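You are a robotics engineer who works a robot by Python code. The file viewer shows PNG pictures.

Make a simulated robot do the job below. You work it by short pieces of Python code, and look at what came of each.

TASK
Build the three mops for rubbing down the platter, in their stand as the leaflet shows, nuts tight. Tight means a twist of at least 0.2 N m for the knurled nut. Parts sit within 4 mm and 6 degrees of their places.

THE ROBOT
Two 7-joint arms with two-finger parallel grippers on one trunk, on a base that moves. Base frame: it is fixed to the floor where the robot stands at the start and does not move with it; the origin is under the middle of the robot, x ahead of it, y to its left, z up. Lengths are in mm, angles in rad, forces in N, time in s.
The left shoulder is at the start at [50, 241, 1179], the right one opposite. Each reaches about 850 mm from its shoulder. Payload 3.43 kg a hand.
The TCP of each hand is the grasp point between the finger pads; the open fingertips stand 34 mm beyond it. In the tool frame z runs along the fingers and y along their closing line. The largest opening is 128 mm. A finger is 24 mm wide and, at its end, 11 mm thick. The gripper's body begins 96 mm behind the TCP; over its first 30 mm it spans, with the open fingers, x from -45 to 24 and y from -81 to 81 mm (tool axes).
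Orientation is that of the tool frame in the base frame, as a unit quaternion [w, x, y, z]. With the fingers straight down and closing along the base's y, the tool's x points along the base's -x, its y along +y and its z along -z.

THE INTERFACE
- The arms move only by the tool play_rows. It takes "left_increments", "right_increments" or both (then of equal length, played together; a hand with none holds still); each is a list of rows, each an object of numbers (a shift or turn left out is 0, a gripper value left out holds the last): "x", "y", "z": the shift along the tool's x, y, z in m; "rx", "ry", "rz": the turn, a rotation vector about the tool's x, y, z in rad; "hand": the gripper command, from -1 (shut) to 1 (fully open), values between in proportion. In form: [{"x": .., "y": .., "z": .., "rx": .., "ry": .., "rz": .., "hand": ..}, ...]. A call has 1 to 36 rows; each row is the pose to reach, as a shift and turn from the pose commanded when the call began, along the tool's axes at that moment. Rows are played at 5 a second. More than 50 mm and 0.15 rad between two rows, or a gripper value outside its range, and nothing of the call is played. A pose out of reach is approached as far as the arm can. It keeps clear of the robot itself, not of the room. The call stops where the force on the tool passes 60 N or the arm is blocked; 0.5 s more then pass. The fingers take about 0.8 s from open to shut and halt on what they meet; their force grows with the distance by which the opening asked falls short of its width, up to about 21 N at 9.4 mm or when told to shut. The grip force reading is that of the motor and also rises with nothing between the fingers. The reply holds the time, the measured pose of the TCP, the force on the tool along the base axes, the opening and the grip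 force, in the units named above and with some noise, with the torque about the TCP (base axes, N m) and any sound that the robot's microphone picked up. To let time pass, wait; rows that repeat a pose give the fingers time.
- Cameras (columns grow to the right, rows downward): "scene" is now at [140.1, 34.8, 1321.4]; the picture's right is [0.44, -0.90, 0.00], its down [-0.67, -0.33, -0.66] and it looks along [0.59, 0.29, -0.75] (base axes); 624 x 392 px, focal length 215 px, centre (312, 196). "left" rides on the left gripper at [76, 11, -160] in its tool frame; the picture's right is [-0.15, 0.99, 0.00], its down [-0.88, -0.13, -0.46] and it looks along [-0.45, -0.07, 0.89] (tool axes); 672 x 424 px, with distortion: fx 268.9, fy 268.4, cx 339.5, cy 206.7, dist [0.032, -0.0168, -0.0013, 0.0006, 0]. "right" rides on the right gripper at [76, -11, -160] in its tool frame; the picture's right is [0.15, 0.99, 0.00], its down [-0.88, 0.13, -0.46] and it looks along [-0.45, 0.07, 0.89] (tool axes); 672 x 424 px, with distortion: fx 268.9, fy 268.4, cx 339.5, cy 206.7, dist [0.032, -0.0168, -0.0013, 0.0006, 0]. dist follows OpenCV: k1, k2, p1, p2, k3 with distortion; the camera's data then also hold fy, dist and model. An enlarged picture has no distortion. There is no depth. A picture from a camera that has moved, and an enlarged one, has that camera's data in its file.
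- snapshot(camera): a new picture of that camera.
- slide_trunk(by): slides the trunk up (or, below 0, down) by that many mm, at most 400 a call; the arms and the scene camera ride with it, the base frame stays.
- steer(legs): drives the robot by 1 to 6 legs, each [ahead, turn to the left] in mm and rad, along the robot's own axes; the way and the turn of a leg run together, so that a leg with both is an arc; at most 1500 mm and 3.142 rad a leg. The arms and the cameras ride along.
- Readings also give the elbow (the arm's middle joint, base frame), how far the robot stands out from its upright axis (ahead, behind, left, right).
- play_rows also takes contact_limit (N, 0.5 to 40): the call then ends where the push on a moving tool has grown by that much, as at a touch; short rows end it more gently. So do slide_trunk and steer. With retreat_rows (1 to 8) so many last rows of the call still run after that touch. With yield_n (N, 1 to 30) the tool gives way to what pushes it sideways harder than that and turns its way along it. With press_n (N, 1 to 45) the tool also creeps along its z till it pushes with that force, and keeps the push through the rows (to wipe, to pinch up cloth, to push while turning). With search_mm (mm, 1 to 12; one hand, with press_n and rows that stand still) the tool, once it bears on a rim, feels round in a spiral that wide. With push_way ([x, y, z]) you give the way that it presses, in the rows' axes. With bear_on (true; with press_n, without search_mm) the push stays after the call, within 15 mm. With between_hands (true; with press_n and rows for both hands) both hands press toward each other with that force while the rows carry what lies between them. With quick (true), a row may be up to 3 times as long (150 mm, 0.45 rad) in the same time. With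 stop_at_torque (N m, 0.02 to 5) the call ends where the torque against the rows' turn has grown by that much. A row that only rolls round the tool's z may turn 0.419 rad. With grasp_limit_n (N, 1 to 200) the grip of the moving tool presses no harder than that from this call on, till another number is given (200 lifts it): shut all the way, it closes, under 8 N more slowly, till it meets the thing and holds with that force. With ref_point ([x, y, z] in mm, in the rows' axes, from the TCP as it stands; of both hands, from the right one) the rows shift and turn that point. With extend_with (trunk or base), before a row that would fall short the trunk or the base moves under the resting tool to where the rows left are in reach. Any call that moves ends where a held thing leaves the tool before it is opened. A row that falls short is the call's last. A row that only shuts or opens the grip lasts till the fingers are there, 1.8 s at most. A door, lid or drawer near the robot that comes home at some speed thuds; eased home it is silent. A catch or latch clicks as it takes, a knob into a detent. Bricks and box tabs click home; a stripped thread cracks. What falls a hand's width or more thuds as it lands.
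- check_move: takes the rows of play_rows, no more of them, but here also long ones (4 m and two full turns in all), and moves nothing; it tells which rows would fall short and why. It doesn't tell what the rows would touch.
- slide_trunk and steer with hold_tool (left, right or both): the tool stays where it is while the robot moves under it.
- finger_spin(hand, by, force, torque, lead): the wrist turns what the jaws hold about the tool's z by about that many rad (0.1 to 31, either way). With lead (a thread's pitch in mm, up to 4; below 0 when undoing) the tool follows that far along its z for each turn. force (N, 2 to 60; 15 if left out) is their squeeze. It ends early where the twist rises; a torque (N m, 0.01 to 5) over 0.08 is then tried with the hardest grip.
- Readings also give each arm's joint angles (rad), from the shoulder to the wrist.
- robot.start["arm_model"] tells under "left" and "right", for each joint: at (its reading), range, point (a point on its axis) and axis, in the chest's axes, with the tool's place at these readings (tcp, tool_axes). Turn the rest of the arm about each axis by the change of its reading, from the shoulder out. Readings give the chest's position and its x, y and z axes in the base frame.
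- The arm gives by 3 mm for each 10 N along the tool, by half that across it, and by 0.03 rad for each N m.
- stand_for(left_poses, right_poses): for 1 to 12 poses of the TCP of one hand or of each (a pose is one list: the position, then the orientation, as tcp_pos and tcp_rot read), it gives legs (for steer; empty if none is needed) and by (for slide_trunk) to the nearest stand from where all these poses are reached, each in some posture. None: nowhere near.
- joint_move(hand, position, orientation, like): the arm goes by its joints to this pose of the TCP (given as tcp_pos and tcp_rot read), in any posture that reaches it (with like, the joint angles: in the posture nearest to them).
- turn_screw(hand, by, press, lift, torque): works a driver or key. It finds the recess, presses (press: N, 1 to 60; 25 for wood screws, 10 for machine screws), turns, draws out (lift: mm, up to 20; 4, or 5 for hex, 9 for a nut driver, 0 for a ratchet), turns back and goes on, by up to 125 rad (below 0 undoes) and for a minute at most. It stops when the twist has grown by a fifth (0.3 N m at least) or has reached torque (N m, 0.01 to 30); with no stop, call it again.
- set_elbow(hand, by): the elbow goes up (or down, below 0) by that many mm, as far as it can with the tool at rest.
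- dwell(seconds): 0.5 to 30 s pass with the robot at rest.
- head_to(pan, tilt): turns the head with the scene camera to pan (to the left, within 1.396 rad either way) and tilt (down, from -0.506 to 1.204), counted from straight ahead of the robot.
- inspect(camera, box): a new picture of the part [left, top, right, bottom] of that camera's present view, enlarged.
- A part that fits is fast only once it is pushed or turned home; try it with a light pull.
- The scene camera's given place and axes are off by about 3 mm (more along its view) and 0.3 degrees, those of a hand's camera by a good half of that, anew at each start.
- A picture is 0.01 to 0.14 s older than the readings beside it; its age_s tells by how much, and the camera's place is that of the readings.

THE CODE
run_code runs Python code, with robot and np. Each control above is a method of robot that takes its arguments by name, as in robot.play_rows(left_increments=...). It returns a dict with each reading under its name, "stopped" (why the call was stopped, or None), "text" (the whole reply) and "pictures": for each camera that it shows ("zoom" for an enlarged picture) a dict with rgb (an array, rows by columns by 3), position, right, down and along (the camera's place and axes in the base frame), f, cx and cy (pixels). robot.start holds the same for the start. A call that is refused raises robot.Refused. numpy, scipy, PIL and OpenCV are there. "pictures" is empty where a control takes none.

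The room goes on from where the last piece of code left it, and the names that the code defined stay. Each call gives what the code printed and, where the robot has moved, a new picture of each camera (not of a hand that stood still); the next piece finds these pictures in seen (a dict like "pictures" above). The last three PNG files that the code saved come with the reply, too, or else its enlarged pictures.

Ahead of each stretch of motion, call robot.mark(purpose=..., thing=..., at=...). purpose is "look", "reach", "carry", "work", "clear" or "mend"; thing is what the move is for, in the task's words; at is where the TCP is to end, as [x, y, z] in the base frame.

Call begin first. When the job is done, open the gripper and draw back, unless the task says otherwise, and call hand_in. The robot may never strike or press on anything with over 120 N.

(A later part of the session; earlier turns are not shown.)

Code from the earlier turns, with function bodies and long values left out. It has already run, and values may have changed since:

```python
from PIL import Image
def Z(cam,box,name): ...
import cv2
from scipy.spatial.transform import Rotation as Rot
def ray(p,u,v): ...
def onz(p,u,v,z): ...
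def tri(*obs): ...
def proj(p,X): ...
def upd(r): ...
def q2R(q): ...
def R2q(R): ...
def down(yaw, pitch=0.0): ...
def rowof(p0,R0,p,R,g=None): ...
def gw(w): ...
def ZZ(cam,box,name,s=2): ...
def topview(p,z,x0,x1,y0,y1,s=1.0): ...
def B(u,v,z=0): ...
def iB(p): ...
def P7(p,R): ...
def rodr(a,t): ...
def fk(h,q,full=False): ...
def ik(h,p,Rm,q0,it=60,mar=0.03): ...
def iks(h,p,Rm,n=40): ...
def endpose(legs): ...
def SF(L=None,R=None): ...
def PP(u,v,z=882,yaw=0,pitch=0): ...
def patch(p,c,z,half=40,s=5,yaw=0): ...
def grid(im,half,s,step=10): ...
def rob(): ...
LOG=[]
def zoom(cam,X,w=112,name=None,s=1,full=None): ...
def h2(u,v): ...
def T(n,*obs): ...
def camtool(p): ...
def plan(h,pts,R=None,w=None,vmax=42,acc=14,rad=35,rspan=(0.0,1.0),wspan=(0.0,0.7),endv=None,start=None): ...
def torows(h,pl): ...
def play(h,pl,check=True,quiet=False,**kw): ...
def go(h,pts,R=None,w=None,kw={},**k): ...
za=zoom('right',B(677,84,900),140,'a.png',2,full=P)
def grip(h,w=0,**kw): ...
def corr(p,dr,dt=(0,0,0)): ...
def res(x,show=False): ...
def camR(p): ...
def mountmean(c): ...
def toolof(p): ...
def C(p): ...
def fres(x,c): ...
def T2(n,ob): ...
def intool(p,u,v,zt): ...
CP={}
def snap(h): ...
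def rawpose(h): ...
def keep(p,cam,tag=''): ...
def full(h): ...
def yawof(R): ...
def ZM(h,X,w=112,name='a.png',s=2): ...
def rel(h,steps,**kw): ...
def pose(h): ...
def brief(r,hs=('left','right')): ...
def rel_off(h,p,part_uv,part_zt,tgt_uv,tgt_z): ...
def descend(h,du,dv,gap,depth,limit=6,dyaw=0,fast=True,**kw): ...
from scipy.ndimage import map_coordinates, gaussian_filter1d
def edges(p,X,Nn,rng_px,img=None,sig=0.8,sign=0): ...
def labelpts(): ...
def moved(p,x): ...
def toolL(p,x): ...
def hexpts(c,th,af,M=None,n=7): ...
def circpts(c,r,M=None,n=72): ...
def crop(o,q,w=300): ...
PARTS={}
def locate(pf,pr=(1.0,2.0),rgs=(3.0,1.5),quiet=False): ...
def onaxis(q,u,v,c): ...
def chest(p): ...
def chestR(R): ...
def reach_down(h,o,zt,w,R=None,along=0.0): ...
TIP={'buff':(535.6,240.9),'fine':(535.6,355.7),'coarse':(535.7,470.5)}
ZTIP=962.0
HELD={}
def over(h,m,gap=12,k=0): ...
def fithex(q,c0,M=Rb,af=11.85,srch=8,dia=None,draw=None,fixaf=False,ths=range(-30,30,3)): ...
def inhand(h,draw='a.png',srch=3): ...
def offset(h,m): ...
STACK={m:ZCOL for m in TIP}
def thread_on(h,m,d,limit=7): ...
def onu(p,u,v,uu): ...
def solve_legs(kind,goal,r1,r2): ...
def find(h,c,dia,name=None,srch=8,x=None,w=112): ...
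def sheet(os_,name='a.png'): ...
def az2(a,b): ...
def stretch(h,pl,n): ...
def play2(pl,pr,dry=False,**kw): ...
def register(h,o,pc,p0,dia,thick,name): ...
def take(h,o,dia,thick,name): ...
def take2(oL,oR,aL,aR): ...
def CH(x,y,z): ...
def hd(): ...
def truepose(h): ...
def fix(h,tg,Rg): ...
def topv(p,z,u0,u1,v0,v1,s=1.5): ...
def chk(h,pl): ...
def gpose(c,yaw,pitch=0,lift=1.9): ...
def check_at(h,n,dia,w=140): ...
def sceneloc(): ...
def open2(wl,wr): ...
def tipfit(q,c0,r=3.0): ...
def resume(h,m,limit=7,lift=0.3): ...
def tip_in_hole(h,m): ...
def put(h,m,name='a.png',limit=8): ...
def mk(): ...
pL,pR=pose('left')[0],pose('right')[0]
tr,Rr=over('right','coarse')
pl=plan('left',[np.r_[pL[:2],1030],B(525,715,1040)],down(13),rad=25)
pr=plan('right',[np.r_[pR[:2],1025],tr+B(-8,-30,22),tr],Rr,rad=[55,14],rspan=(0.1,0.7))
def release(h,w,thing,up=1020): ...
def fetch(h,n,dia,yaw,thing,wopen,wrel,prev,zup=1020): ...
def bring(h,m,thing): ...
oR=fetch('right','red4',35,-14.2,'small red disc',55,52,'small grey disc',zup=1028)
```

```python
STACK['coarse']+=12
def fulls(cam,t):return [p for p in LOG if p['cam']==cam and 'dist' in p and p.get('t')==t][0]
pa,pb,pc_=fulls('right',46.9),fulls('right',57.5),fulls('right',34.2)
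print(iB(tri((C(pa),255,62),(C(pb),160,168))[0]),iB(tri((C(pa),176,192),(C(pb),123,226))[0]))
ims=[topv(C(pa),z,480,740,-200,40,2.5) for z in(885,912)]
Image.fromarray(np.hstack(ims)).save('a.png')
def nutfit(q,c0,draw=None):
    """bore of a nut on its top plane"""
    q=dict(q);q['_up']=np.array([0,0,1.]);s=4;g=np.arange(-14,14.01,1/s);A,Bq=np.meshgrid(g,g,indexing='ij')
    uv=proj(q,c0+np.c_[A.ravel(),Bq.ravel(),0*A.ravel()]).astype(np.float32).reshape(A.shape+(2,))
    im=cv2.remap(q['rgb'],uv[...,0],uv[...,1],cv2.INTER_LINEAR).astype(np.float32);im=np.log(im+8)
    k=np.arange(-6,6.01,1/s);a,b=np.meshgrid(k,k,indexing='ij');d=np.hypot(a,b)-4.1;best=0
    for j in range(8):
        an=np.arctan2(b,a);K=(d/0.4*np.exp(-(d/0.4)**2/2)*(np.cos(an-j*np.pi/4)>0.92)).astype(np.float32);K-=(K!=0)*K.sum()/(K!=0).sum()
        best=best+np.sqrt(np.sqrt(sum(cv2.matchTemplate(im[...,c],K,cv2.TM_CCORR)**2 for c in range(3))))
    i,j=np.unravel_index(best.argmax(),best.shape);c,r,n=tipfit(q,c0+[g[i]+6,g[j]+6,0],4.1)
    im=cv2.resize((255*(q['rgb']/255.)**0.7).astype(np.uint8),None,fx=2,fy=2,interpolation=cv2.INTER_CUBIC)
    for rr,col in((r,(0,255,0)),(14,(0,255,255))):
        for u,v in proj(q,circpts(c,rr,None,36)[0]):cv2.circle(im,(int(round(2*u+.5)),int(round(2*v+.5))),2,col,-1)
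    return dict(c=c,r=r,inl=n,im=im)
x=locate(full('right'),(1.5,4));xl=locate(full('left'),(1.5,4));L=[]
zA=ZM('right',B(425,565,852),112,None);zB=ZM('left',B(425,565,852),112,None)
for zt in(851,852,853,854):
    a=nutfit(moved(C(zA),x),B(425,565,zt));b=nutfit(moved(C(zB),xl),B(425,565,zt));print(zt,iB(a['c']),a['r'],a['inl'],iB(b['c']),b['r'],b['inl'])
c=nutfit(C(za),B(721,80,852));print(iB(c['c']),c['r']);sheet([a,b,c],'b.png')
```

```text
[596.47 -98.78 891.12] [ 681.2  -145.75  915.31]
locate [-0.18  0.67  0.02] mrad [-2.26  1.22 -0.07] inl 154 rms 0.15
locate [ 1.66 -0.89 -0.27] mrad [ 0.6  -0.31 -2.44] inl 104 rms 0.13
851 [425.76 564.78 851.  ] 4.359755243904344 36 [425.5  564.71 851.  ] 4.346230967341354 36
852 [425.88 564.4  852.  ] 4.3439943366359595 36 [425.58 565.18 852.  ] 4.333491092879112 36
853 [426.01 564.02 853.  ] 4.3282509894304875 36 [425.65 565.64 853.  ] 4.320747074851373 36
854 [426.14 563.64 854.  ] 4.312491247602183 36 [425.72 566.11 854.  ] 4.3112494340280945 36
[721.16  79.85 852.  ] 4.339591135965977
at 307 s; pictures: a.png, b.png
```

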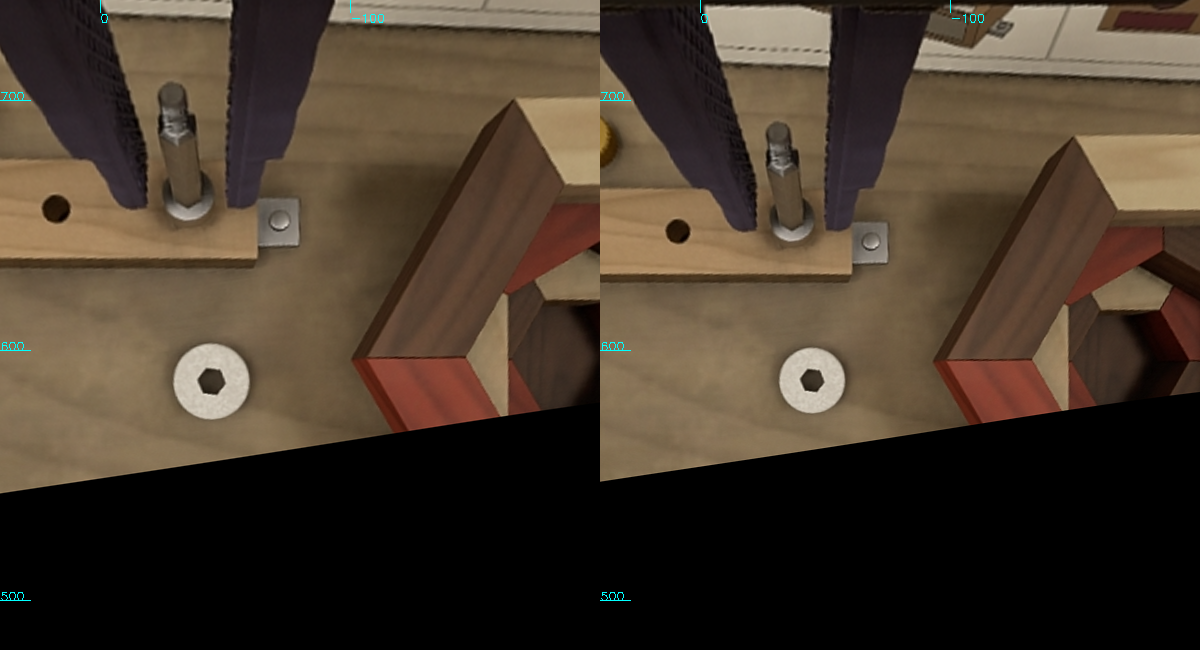

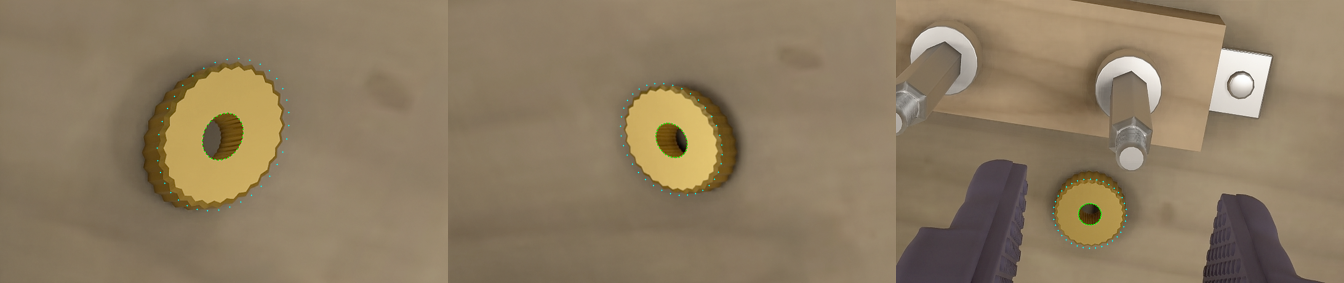

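```python
NUT={'L':B(425.7,564.8,852),'rack':B(721.3,80,852)}
tr,Rr=gpose(PARTS['white4']['c'],-38.6);tl,Rl=gpose(NUT['L'],0,lift=2.0)
def mk():
    pL,pR=pose('left')[0],pose('right')[0]
    return plan('left',[np.r_[tl[:2],1000]+B(0,25,0),np.r_[tl[:2],930],tl],Rl,w=48,rad=[60,20],vmax=25,wspan=(0.1,1)),plan('right',[np.r_[pR[:2],1030],np.r_[tr[:2],1025],tr],Rr,w=52,rad=[22,45],rspan=(0.2,0.7))
play2(*mk(),dry=True)
release('right',52,'small red disc',1030)
robot.mark(purpose='reach',thing='small white disc and knurled nut',at=tr.tolist())
r=play2(*mk())
oR=check_at('right','white4',35)
def nutfind(h,c):
    z=ZM(h,c,112,None);o=nutfit(C(z),c);tp,tR=CP[h][1];d=tR.inv().apply(o['c']-tp);print('nut',iB(o['c']),'r %.2f inl %d'%(o['r'],o['inl']),'in tool',d)
    o['ok']=o['inl']>=28 and abs(d[1])<5 and abs(d[0])<5;o['d']=d;return o
oL=nutfind('left',NUT['L']);sheet([oL,oR],'b.png')
```

```text
20 every row is in reach
t 311.8 stopped None
  left uvz [425.43 565.11 875.92] cam-raw [0.4 1.  1.6] yaw -0.14 zax [0.0005, 0.0005] F [-0.1 -0.3  0.2] T [-0.02, 0.02, -0.02] w 47.7 gf 0.0 q [ 1.21  0.88 -1.51  2.32  1.26 -1.57  1.42]
  right uvz [590.91 -42.34 875.8 ] cam-raw [ 0.2  1.1 -1.4] yaw -38.41 zax [-0.006, -0.0039] F [ 0.2 -0.4 -0.1] T [0.01, 0.01, 0.03] w 51.8 gf 0.0 q [ 1.32  1.15 -1.49  1.5  -1.67  1.43 -2.12]
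elbows [ 363.62  859.74 1118.2 ] [ 308.74 -127.01 1157.4 ]
white4 right [588.18 -43.32 852.  ] hex 21.6 af 11.89 inl 42
  in tool [ 1.23 -2.8  23.12] hex to hand -0.0
nut [424.81 566.07 852.  ] r 4.35 inl 36 in tool [ 0.85  0.48 24.74]
at 312 s; pictures: scene, right, left, b.png
```

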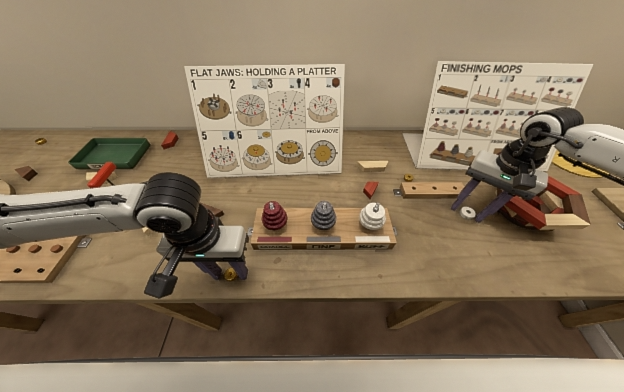

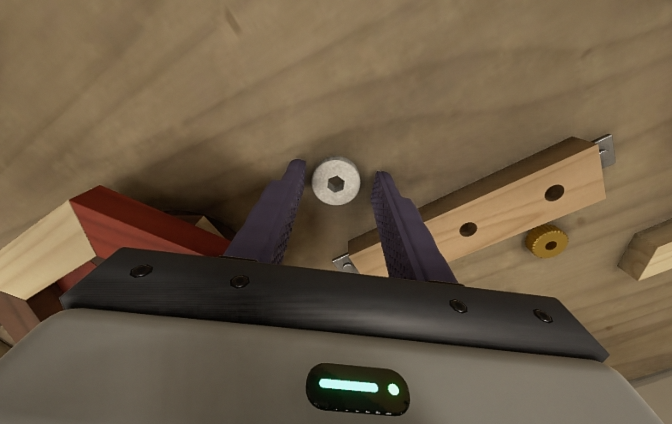

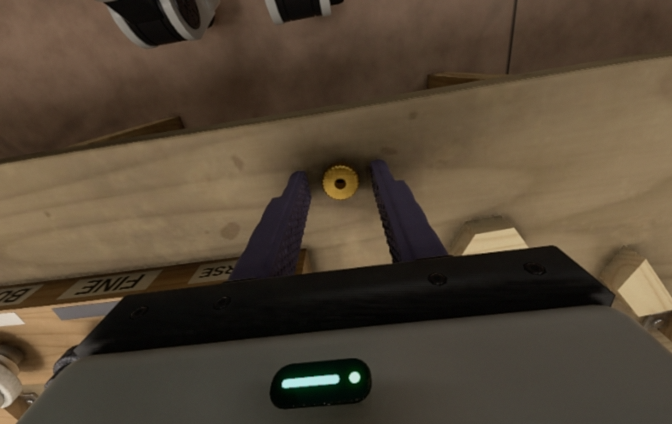

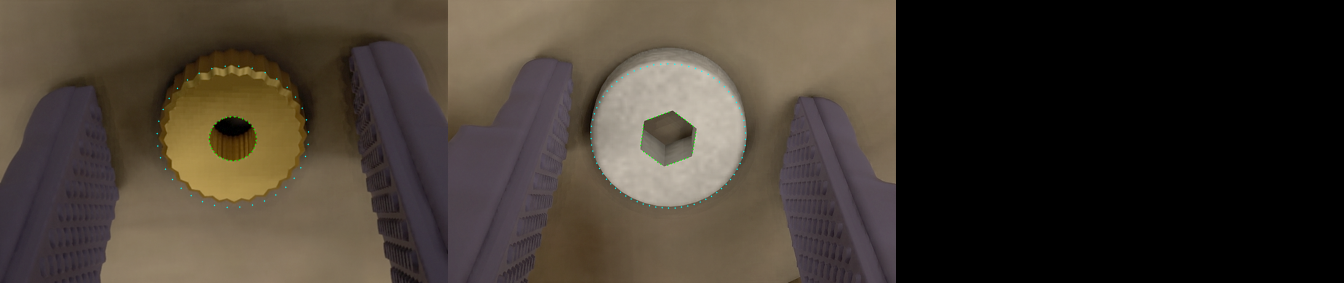

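```python
sR=(CP['right'][1][0],pose('right')[0]);zL=pose('left')[0][2]
r=upd(robot.play_rows(left_increments=[dict(x=0.001),dict(x=0.001,hand=-1.0)],right_increments=[dict(x=0.0),dict(hand=-1.0)]));brief(r)
register('right',oR,*sR,35,12,'white4')
def nuthand(h):
    H=HELD[h];pf=full(h);tp,tR=toolof(pf);c0=tp+tR.apply(H['c']);z=ZM(h,c0,90,None);o=nutfit(C(z),c0)
    ct=tR.inv().apply(o['c']-tp);print('nut in hand',ct,'r %.2f inl %d'%(o['r'],o['inl']));assert o['inl']>=24;H['c']=ct;return o
def nutreg(h,z0):
    p1,R1=pose(h);HELD[h]=dict(dia=28,thick=12,name='nut',th=0.0,M=R1.inv()*Rot.from_euler('z',yawof(R1),degrees=True),c=np.array([0,0,(z0+p1[2])/2-852]));return nuthand(h)
o=nutreg('left',zL);Image.fromarray(o['im']).save('b.png')
bring('right','buff','small white disc');e=put('right','buff')
```

```text
t 312.6 stopped None
  left uvz [424.33 564.58 876.68] cam-raw [-1.   2.2 -1.2] yaw -0.17 zax [-0.0001, 0.0003] F [ 0.2 -0.6 -0.3] T [-0.02, 0.02, 0.0] w 25.5 gf 21.4 q [ 1.21  0.88 -1.51  2.32  1.25 -1.57  1.43]
  right uvz [591.47 -41.75 875.74] cam-raw [-1.6 -0.7  0.1] yaw -38.38 zax [-0.0064, -0.0031] F [ 0.8 -0.3 -0.1] T [-0.05, -0.02, 0.0] w 34.7 gf 21.0 q [ 1.32  1.15 -1.48  1.5  -1.67  1.43 -2.12]
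in hand [ 1.37 -0.02 23.79] hex 0.1 af 11.95 inl 42
nut in hand [-0.13 -0.1  24.3 ] r 4.36 inl 36
t 315.8 stopped None
  right uvz [ 535.89  239.75 1009.92] cam-raw [ 1.6 -0.3  0.4] yaw -0.33 zax [0.0035, -0.0009] F [-0.3 -0.5 -0.3] T [0.02, 0.01, 0.02] w 34.7 gf 21.0 q [ 1.59  0.69 -1.41  1.91 -1.5   1.73 -1.9 ]
in hand [ 1.37 -0.03 23.79] hex 0.1 af 11.97 inl 42
locate [-0.45  1.21 -0.31] mrad [-2.51  1.43  2.4 ] inl 156 rms 0.14
part [534.67 240.51 985.9 ] offset du 0.93 dv 0.39 gap 11.9 dyaw 0.1 tilt [-0.005, -0.003]
in hand [ 1.36 -0.03 23.79] hex 0.1 af 11.94 inl 42
tip [535.57 241.14 962.  ] tip - hole [-0.05  0.38  0.09] r 3.03 inl 32
>> ["stopped in row 6 (right hand): the force on the tool changed by as much as was asked; the commanded pose now lies on the row's line, as far along as the tool got"]
t 319.3 stopped stopped in row 6 (right hand): the force on the tool changed by as much as was asked; the commanded pose now lies on the row's line, as far along as the tool got
  right uvz [537.58 241.77 972.91] cam-raw [-1.1  0.5 -1.6] yaw 0.21 zax [0.0032, -0.0005] F [-0.   0.8  1.3] T [0.01, 0.04, 0.04] w 34.7 gf 21.2 q [ 1.52  0.69 -1.45  1.92 -1.58  1.67 -1.92]
bottom above its seat by 1.4
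at 319 s; pictures: scene, right, left, b.png, a.png
```

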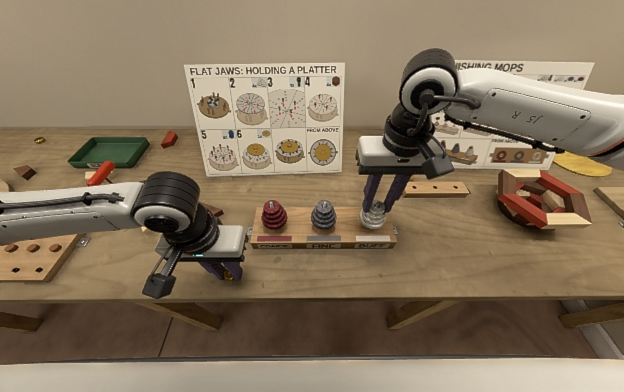

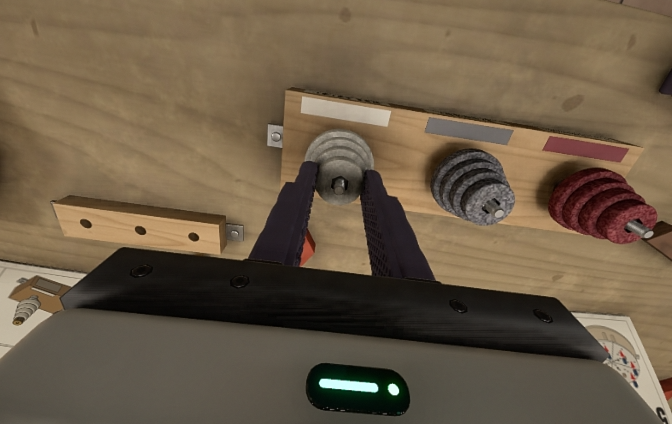

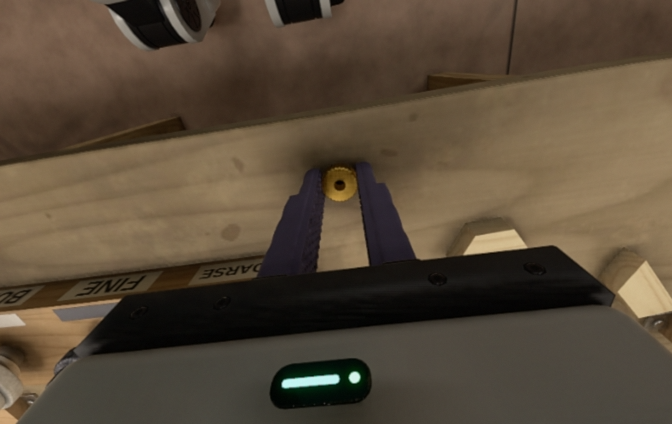

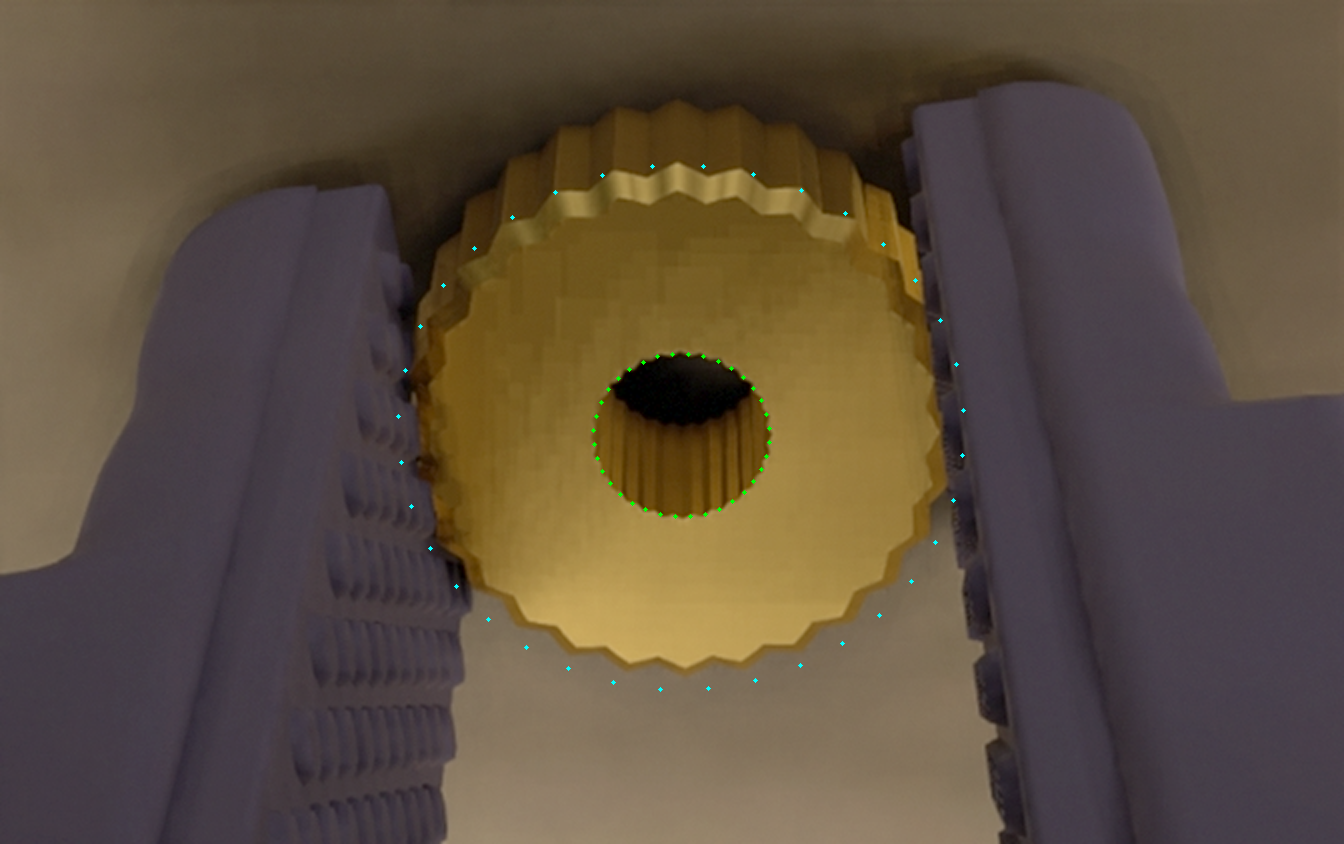

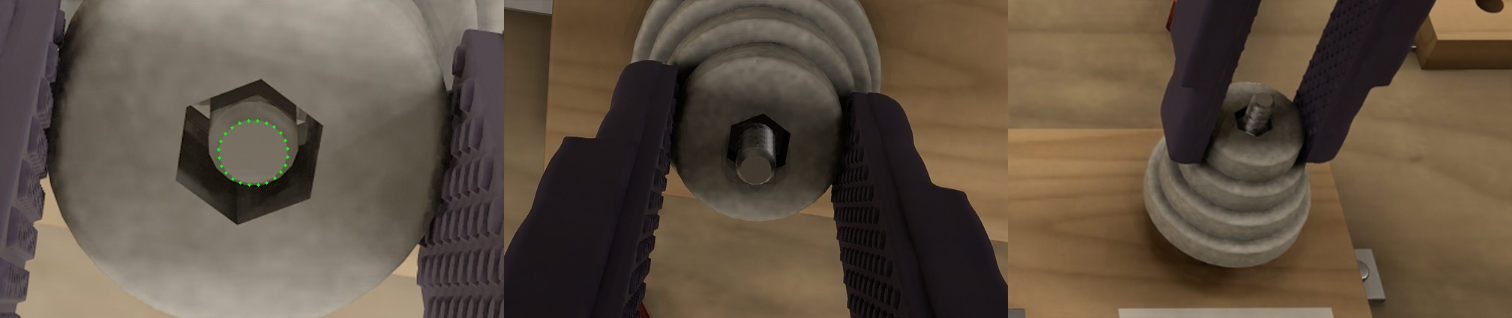

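```python
STACK['buff']+=12
x=locate(full('right'),(1.5,4));ims=[]
for m in('fine','coarse'):
    z=ZM('right',B(*TIP[m],952),60,None);q=moved(C(z),x);c,rr,n=tipfit(q,B(*TIP[m],ZTIP));print(m,iB(c),rr,n);ims.append((255*(z['rgb']/255.)**0.6).astype(np.uint8))
    d=np.array(q['position'])-c;d[2]=0;d/=np.linalg.norm(d);zz=np.arange(950,960.5,0.02)
    uv=proj(q,np.c_[np.tile((c+d*4)[:2],(len(zz),1)),zz]);pr=map_coordinates(z['rgb'].astype(float).sum(2),[uv[:,1],uv[:,0]],order=1);pr-=gaussian_filter1d(pr,50)
    ps_=np.arange(0.5,2.6,0.01);amp=[abs((pr*np.hanning(len(pr))*np.exp(2j*np.pi*zz/p)).sum()) for p in ps_];print('pitch',ps_[np.argmax(amp)])
Image.fromarray(np.hstack(ims)).save('c.png')
TIP={'buff':(535.6,241.1),'fine':(535.8,355.95),'coarse':(535.75,470.9)}
tr,Rr=gpose(NUT['rack'],0,lift=2.0);tl,Rl=over('left','coarse',gap=9)
def mk():
    pL,pR=pose('left')[0],pose('right')[0]
    return plan('left',[np.r_[pL[:2],1028],tl+B(-18,15,22),tl],Rl,rad=[50,13]),plan('right',[np.r_[pR[:2],1028],np.r_[tr[:2],1000],tr],Rr,w=48,rad=[22,50],wspan=(0.3,1))
play2(*mk(),dry=True)
release('right',52,'small white disc',1028)
robot.mark(purpose='carry',thing='knurled nut',at=tl.tolist())
r=play2(*mk())
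oR=nutfind('right',NUT['rack']);oL=nuthand('left');sheet([oL,oR],'b.png');d=offset('left','coarse')
```

```text
locate [0.09 0.46 0.68] mrad [-3.41  0.74  0.5 ] inl 156 rms 0.14
fine [535.54 355.72 962.  ] 2.9536248674746557 37
pitch 1.2400000000000007
coarse [535.73 470.55 962.  ] 2.962496224877184 37
pitch 1.2500000000000007
13 every row is in reach
t 323.0 stopped None
  left uvz [ 535.58  471.01 1006.97] cam-raw [-2.4  1.2  1.3] yaw -0.16 zax [0.0003, -0.0005] F [-0.2 -0.1  0.3] T [0.0, -0.03, -0.03] w 25.5 gf 21.2 q [ 1.59  0.47 -1.43  1.81  1.63 -1.71  1.34]
  right uvz [720.74  80.83 876.3 ] cam-raw [ 0.1 -0.3 -0.2] yaw -0.14 zax [-0.004, -0.0055] F [0.2 1.1 0. ] T [-0.01, 0.01, 0.0] w 47.6 gf 0.0 q [ 1.4   0.57 -1.49  0.92 -1.68  1.48 -2.79]
elbows [ 450.9   755.02 1198.5 ] [ 432.93   -1.63 1145.7 ]
nut [720.77  80.27 852.  ] r 4.34 inl 36 in tool [-0.05 -0.31 24.21]
nut in hand [-0.16 -0.1  24.3 ] r 4.36 inl 36
locate [ 1.89 -1.04 -0.5 ] mrad [-0.38 -0.08 -1.61] inl 156 rms 0.09
part [536.44 470.26 982.85] offset du -0.69 dv 0.64 gap 8.8 dyaw 0.3 tilt [-0.001, 0.002]
at 323 s; pictures: scene, right, left, c.png, b.png
```

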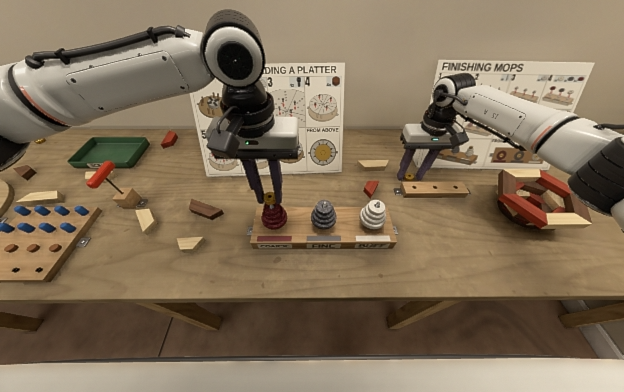

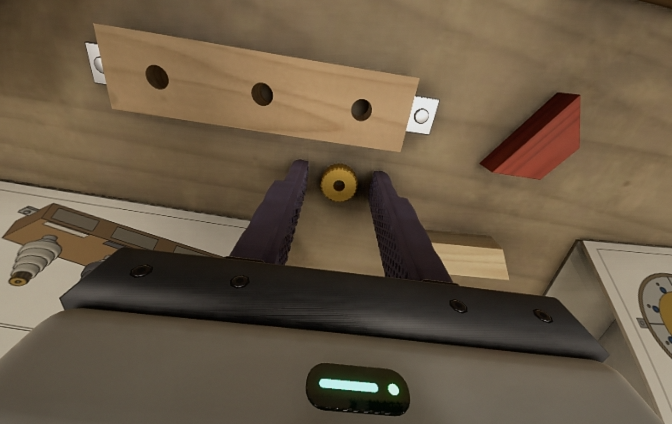

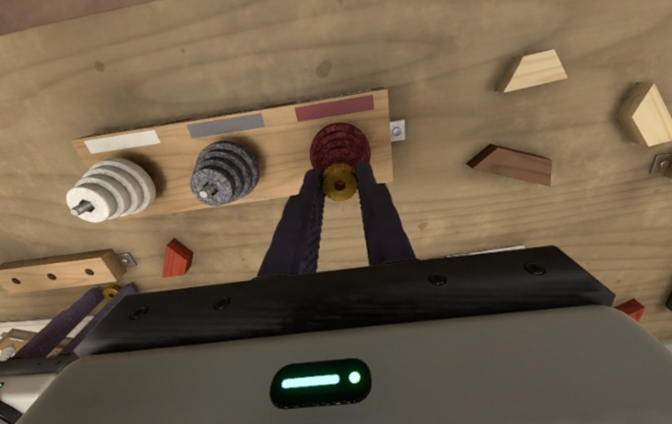

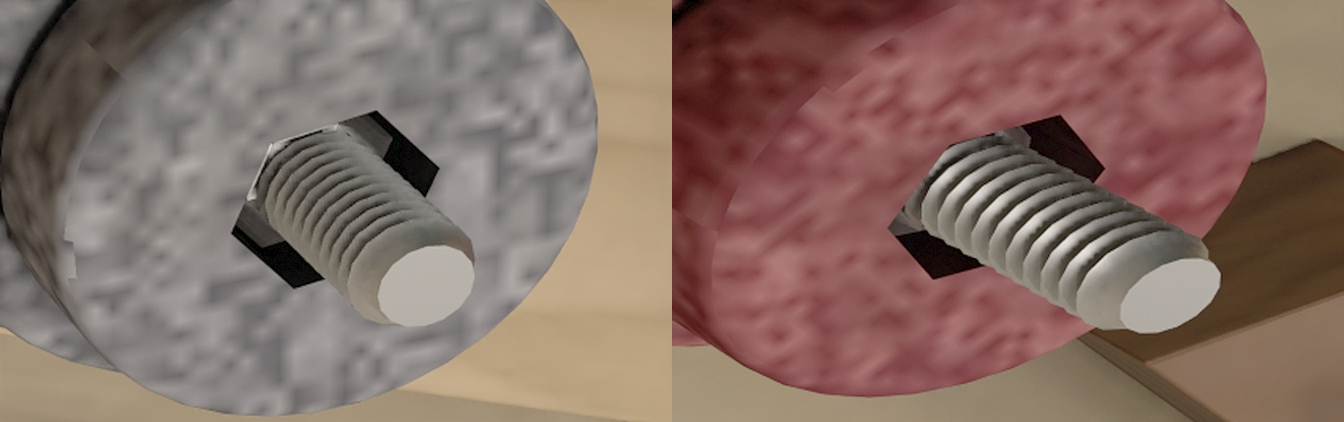

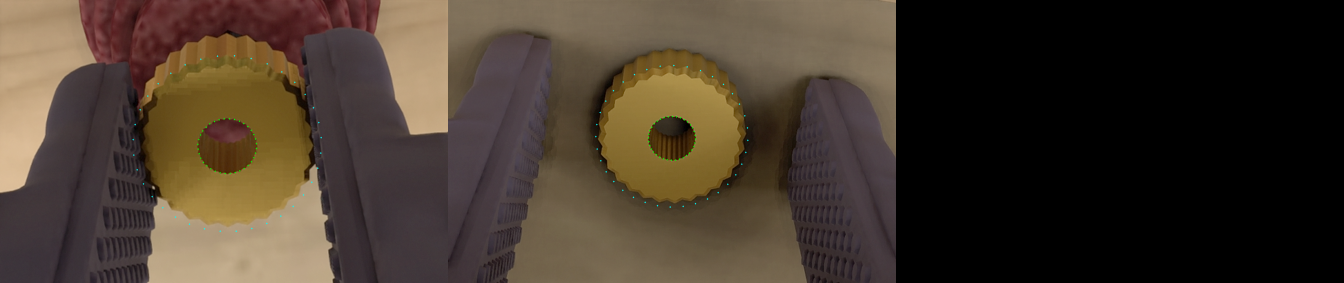

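```python
def nutview(h,m,name='a.png'):
    o=nuthand(h);pf=full(h);x=locate(pf,(1.5,4),quiet=True);tp,tR=toolL(pf,x);H=HELD[h];pc=tp+tR.apply(H['c'])
    z=ZM(h,pc,40,None);q=moved(C(z),x);im=cv2.resize((255*(z['rgb']/255.)**0.5).astype(np.uint8),None,fx=2,fy=2,interpolation=cv2.INTER_CUBIC)
    for rr,zz,col in((3.0,ZTIP,(0,255,0)),(4.0,ZTIP-1.5,(255,0,255))):
        for u,v in proj(q,circpts(np.r_[pc[:2],zz],rr,None,48)[0]):cv2.circle(im,(int(round(2*u+.5)),int(round(2*v+.5))),1,col,-1)
    Image.fromarray(im).save(name);print('nut',iB(pc),'bottom over tip %.1f'%(pc[2]-12-ZTIP),'tilt',np.round(iB(tR.as_matrix()[:,2])[:2],4).tolist());return q,pc
du,dv=d[0],d[1]-0.15
r=rel('left',[(du*0.7,dv*0.7,-2.5),(du,dv,-5.5),(du,dv,-(d[2]-1.5))])
q,pc=nutview('left','coarse')
```

```text
t 323.8 stopped None
  left uvz [ 535.36  471.86 1000.99] cam-raw [-0.5  1.4  0.8] yaw -0.12 zax [0.0007, 0.0003] F [ 0.9 -0.2 -0.3] T [0.03, 0.01, -0.02] w 25.5 gf 21.4 q [ 1.58  0.48 -1.43  1.82  1.61 -1.71  1.34]
nut in hand [-0.16 -0.1  24.3 ] r 4.36 inl 35
nut [536.61 471.27 975.66] bottom over tip 1.7 tilt [0.0014, -0.001]
at 324 s; pictures: scene, left, a.png
```

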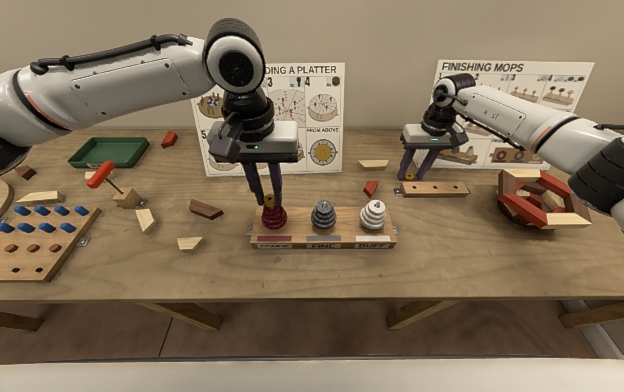

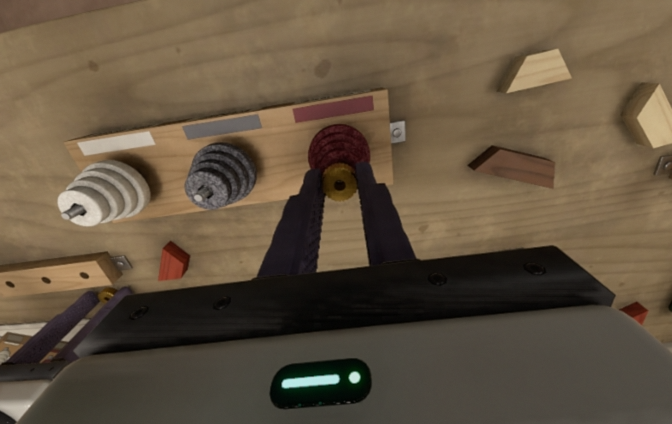

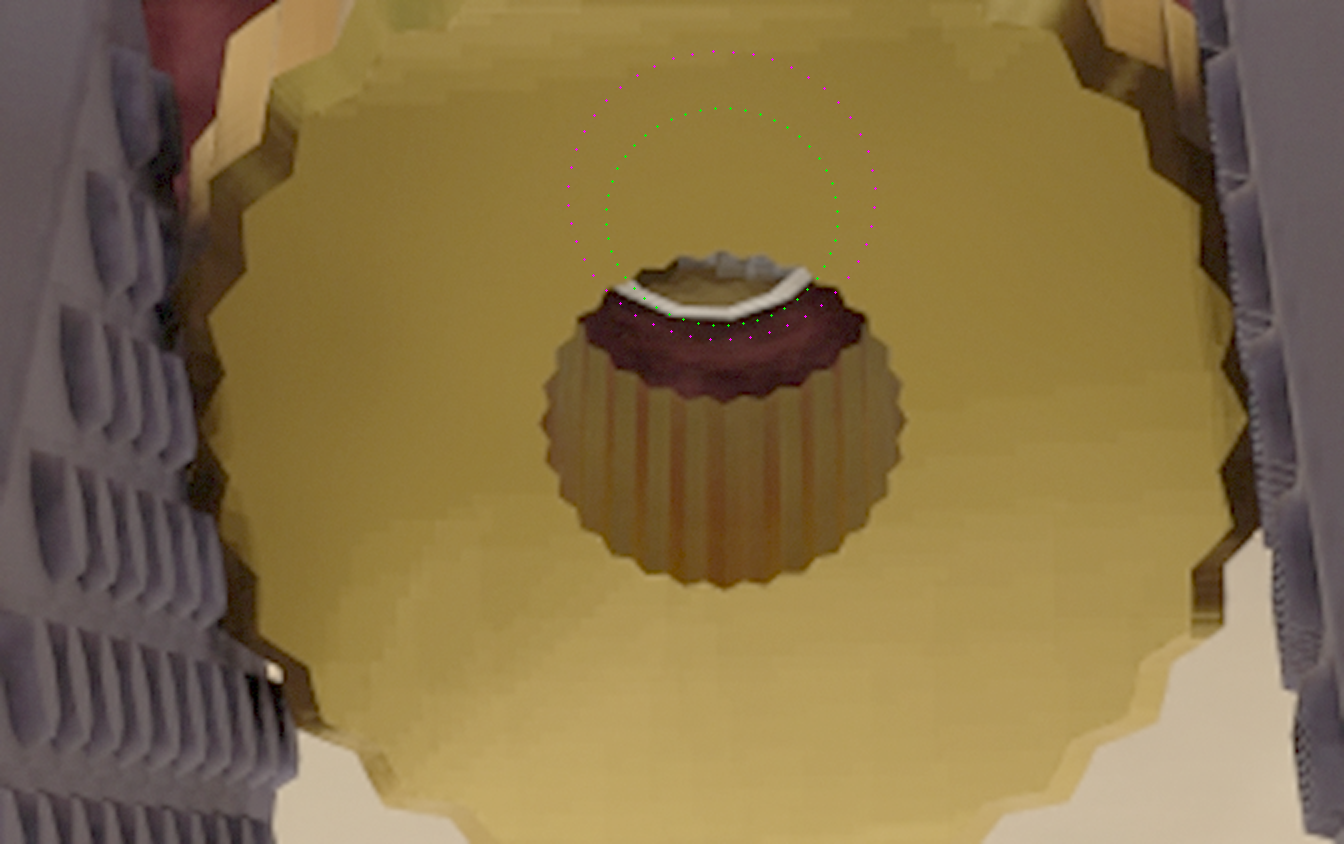

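```python
du,dv=-0.65,-0.5
r=rel('left',[(du,dv,-0.3),(du,dv,-1.5)]+[(du,dv,-z) for z in(3,4.5,6,7.5,9,10.5)],contact_limit=4)
q,pc=nutview('left','coarse');ZM('scene',B(*TIP['coarse'],955),50,'b.png',1);
```

```text
t 325.6 stopped None
  left uvz [534.25 471.36 989.06] cam-raw [-0.7  1.1 -0.3] yaw -0.10 zax [0.0003, -0.0001] F [-0.5 -1.  -1. ] T [0.04, 0.01, -0.01] w 25.5 gf 21.1 q [ 1.56  0.48 -1.45  1.83  1.59 -1.69  1.35]
nut in hand [-0.1  -0.09 24.3 ] r 4.36 inl 36
nut [535.27 470.55 965.32] bottom over tip -8.7 tilt [0.001, -0.0007]
at 326 s; pictures: scene, left, a.png, b.png
```

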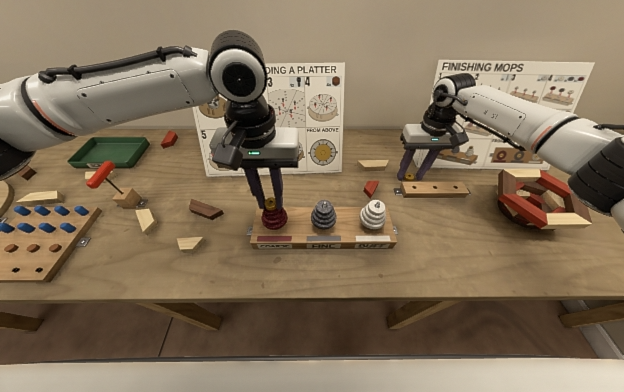

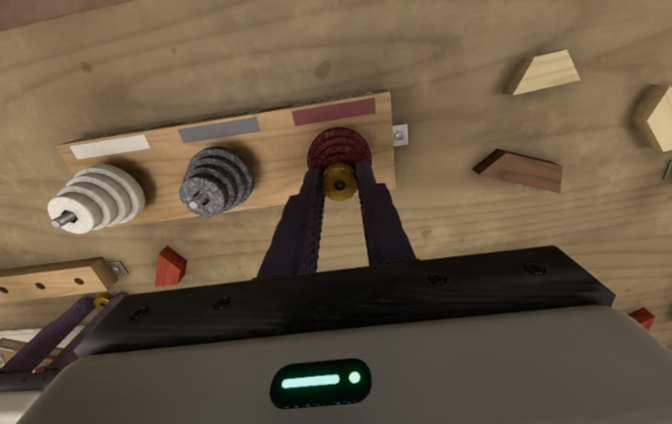

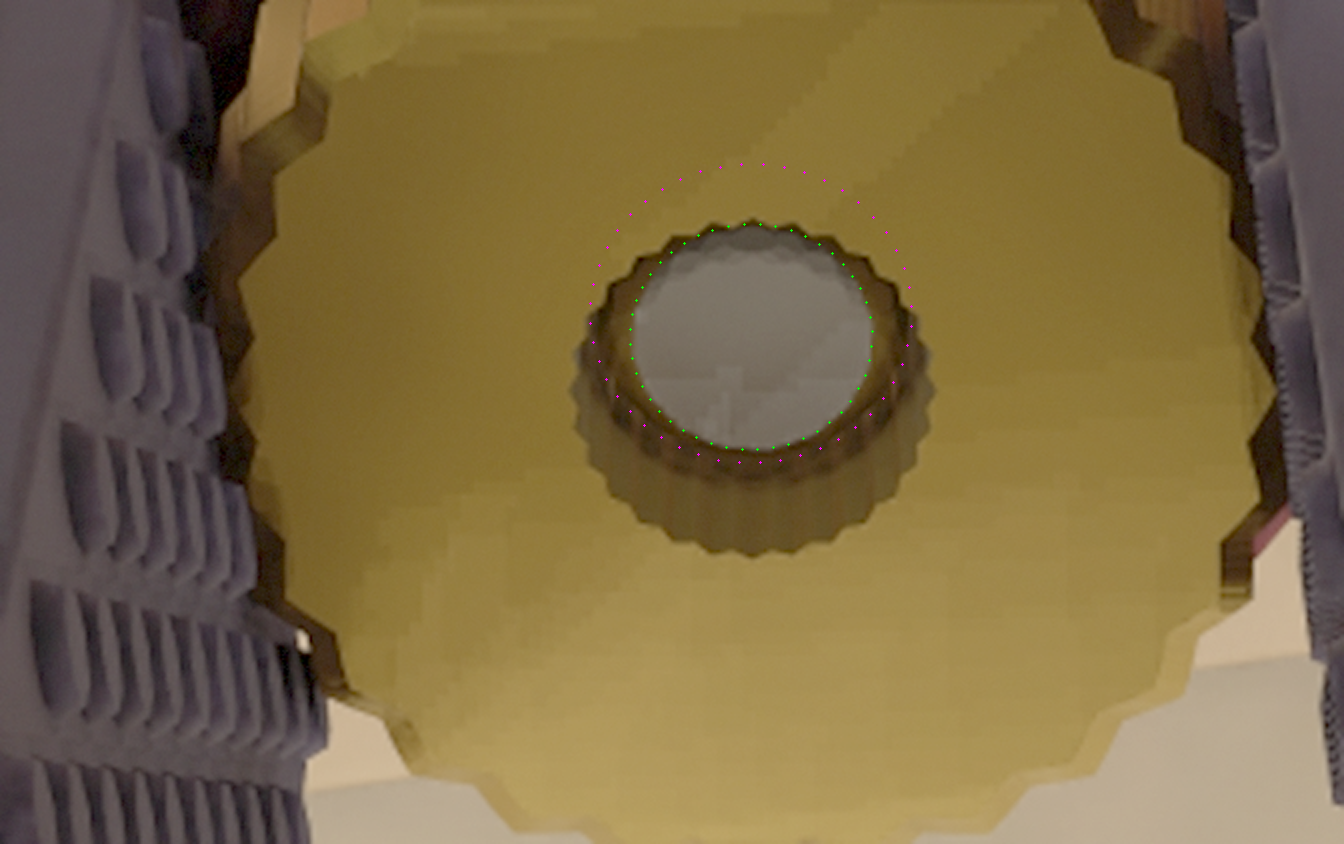

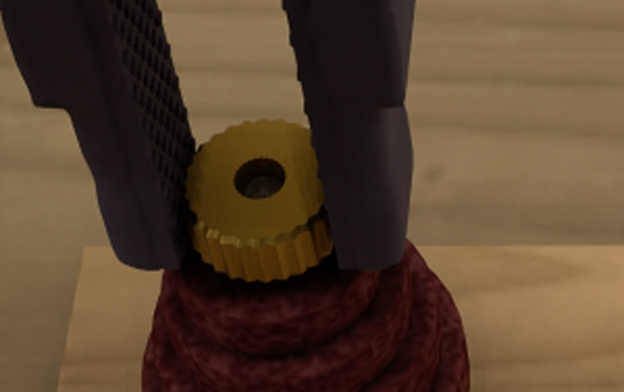

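```python
r=rel('left',[(0,0,-z) for z in(1.2,2.4,3.6,4.8,6,7,8)],contact_limit=4)
q,pc=nutview('left','coarse');ZM('scene',B(*TIP['coarse'],955),50,'b.png',1);
```

```text
t 326.7 stopped stopped in row 3 (left hand): the force on the tool changed by as much as was asked; the commanded pose now lies on the row's line, as far along as the tool got
  left uvz [534.25 471.28 989.05] cam-raw [-0.7  1.2 -0.3] yaw -0.09 zax [0.0009, 0.0009] F [-0.2  0.4  0.4] T [0.01, -0.04, 0.0] w 25.4 gf 21.3 q [ 1.56  0.48 -1.44  1.83  1.59 -1.69  1.35]
>> ["stopped in row 3 (left hand): the force on the tool changed by as much as was asked; the commanded pose now lies on the row's line, as far along as the tool got"]
nut in hand [-0.12 -0.1  24.3 ] r 4.36 inl 36
nut [535.35 470.46 965.37] bottom over tip -8.6 tilt [0.0019, -0.0004]
at 327 s; pictures: scene, a.png, b.png
```

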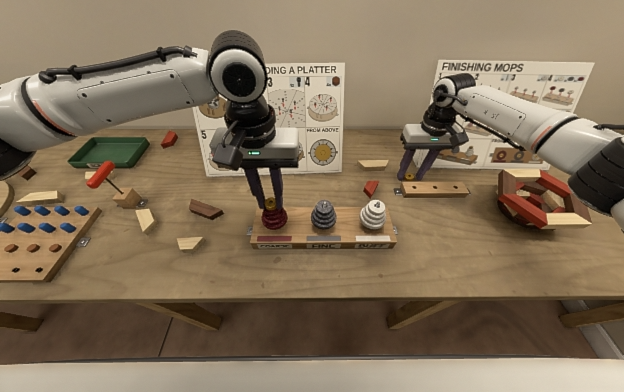

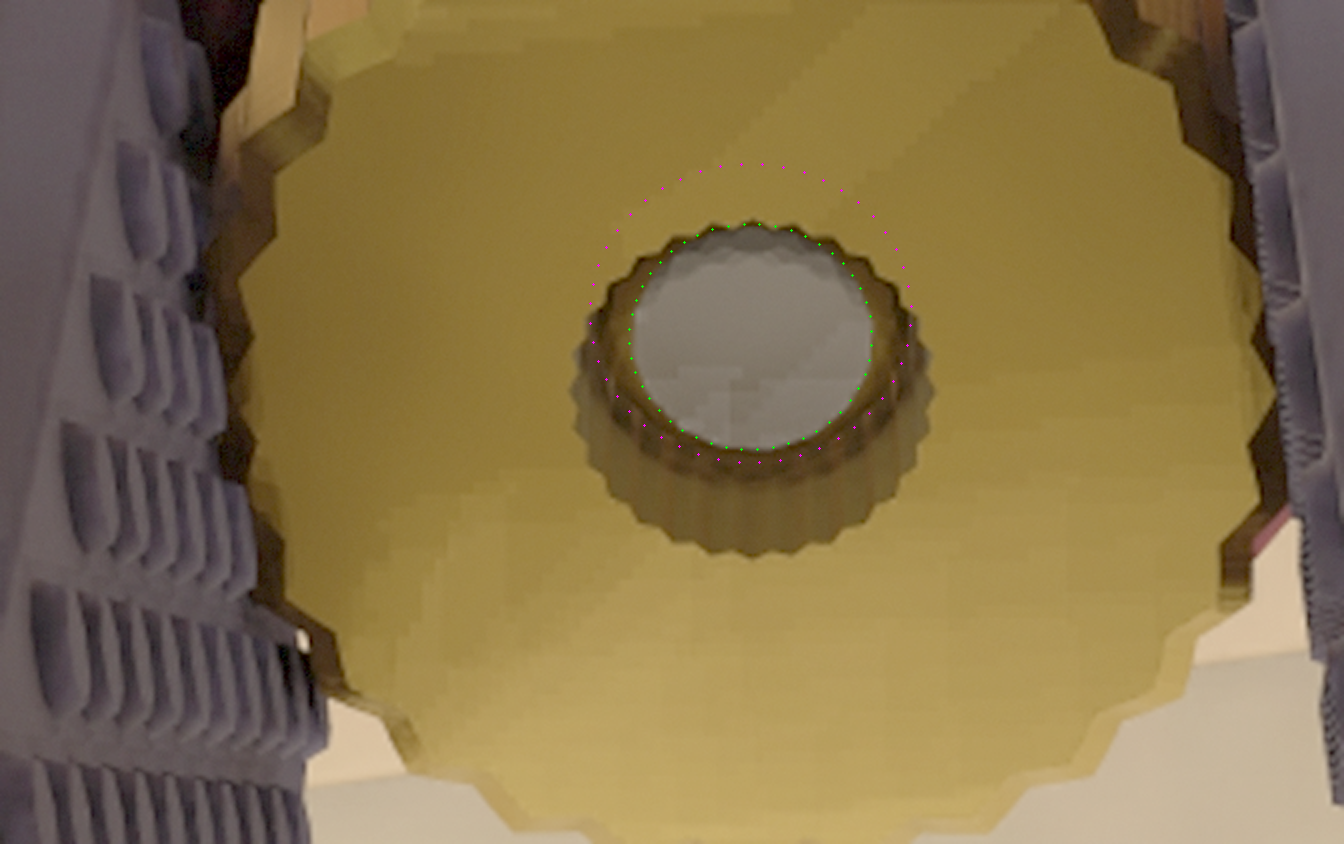

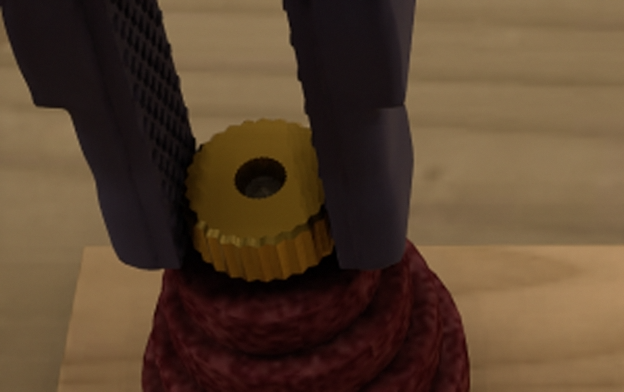

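```python
def extra(r):return [l for l in r['text'].split('\n') if not l.startswith(('left_','right_','time_s','trunk travel','robot x','stands out','chest','head pan'))]
robot.mark(purpose='work',thing='knurled nut on the coarse mop',at=B(535.7,470.7,984).tolist())
r=upd(robot.finger_spin(hand='left',by=31,force=15,torque=0.3,lead=1.25));brief(r,('left',));print(extra(r))
ZM('left',B(*TIP['coarse'],960),90,'a.png',1);ZM('scene',B(*TIP['coarse'],955),50,'b.png',1);
```

```text
t 387.0 stopped None
  left uvz [535.66 470.12 986.62] cam-raw [ 0.2 -0.7  0.8] yaw 129.58 zax [-0.0062, 0.0055] F [-0.1 -0.9  0. ] T [-0.03, 0.0, -0.03] w 40.5 gf 0.0 q [ 1.34  0.42 -1.2   1.82  1.43 -1.89 -2.69]
['fingers rolled: 19.722', 'strokes: 7']
at 387 s; pictures: scene, left, a.png, b.png
```

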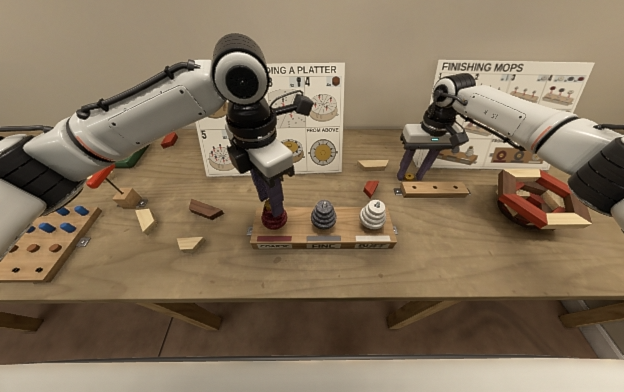

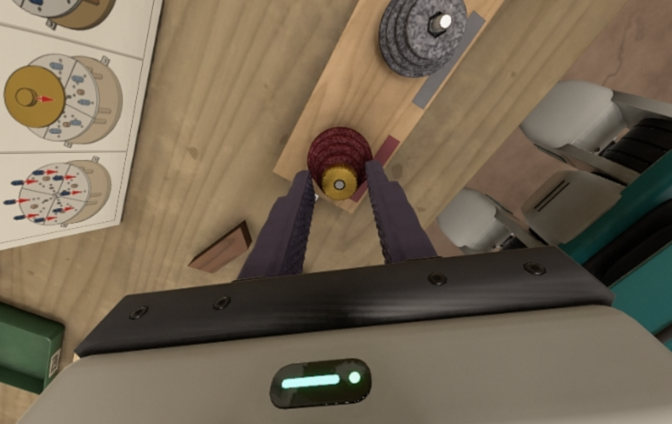

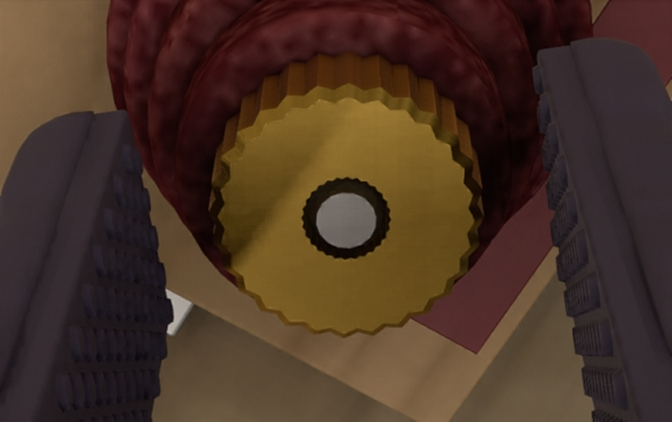

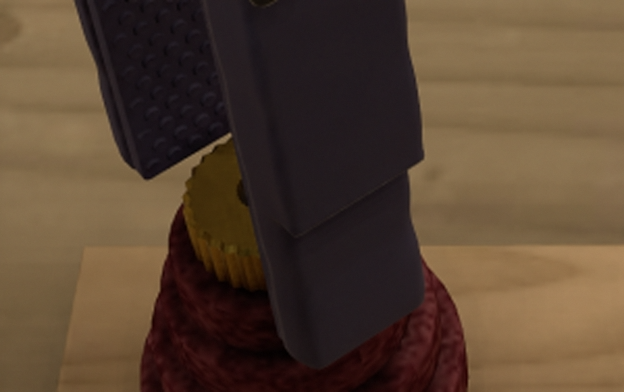

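```python
r=upd(robot.finger_spin(hand='left',by=19,force=15,torque=0.3,lead=1.25));brief(r,('left',));print(extra(r))
ZM('left',B(*TIP['coarse'],960),90,'a.png',1);ZM('scene',B(*TIP['coarse'],955),50,'b.png',1);
```

```text
t 431.5 stopped it turns too hard, or the strokes slip, at about 0.28 N m
  left uvz [536.04 472.08 985.64] cam-raw [0.3 3.1 0.3] yaw -109.43 zax [0.0005, 0.0051] F [-0.9 -0.5  0.3] T [0.02, -0.01, 0.0] w 40.1 gf 0.1 q [ 1.27  0.39 -1.11  1.82  1.37 -1.97 -0.59]
['fingers rolled: 6.615', 'strokes: 5', 'stopped: it turns too hard, or the strokes slip, at about 0.28 N m']
at 432 s; pictures: scene, left, a.png, b.png
```

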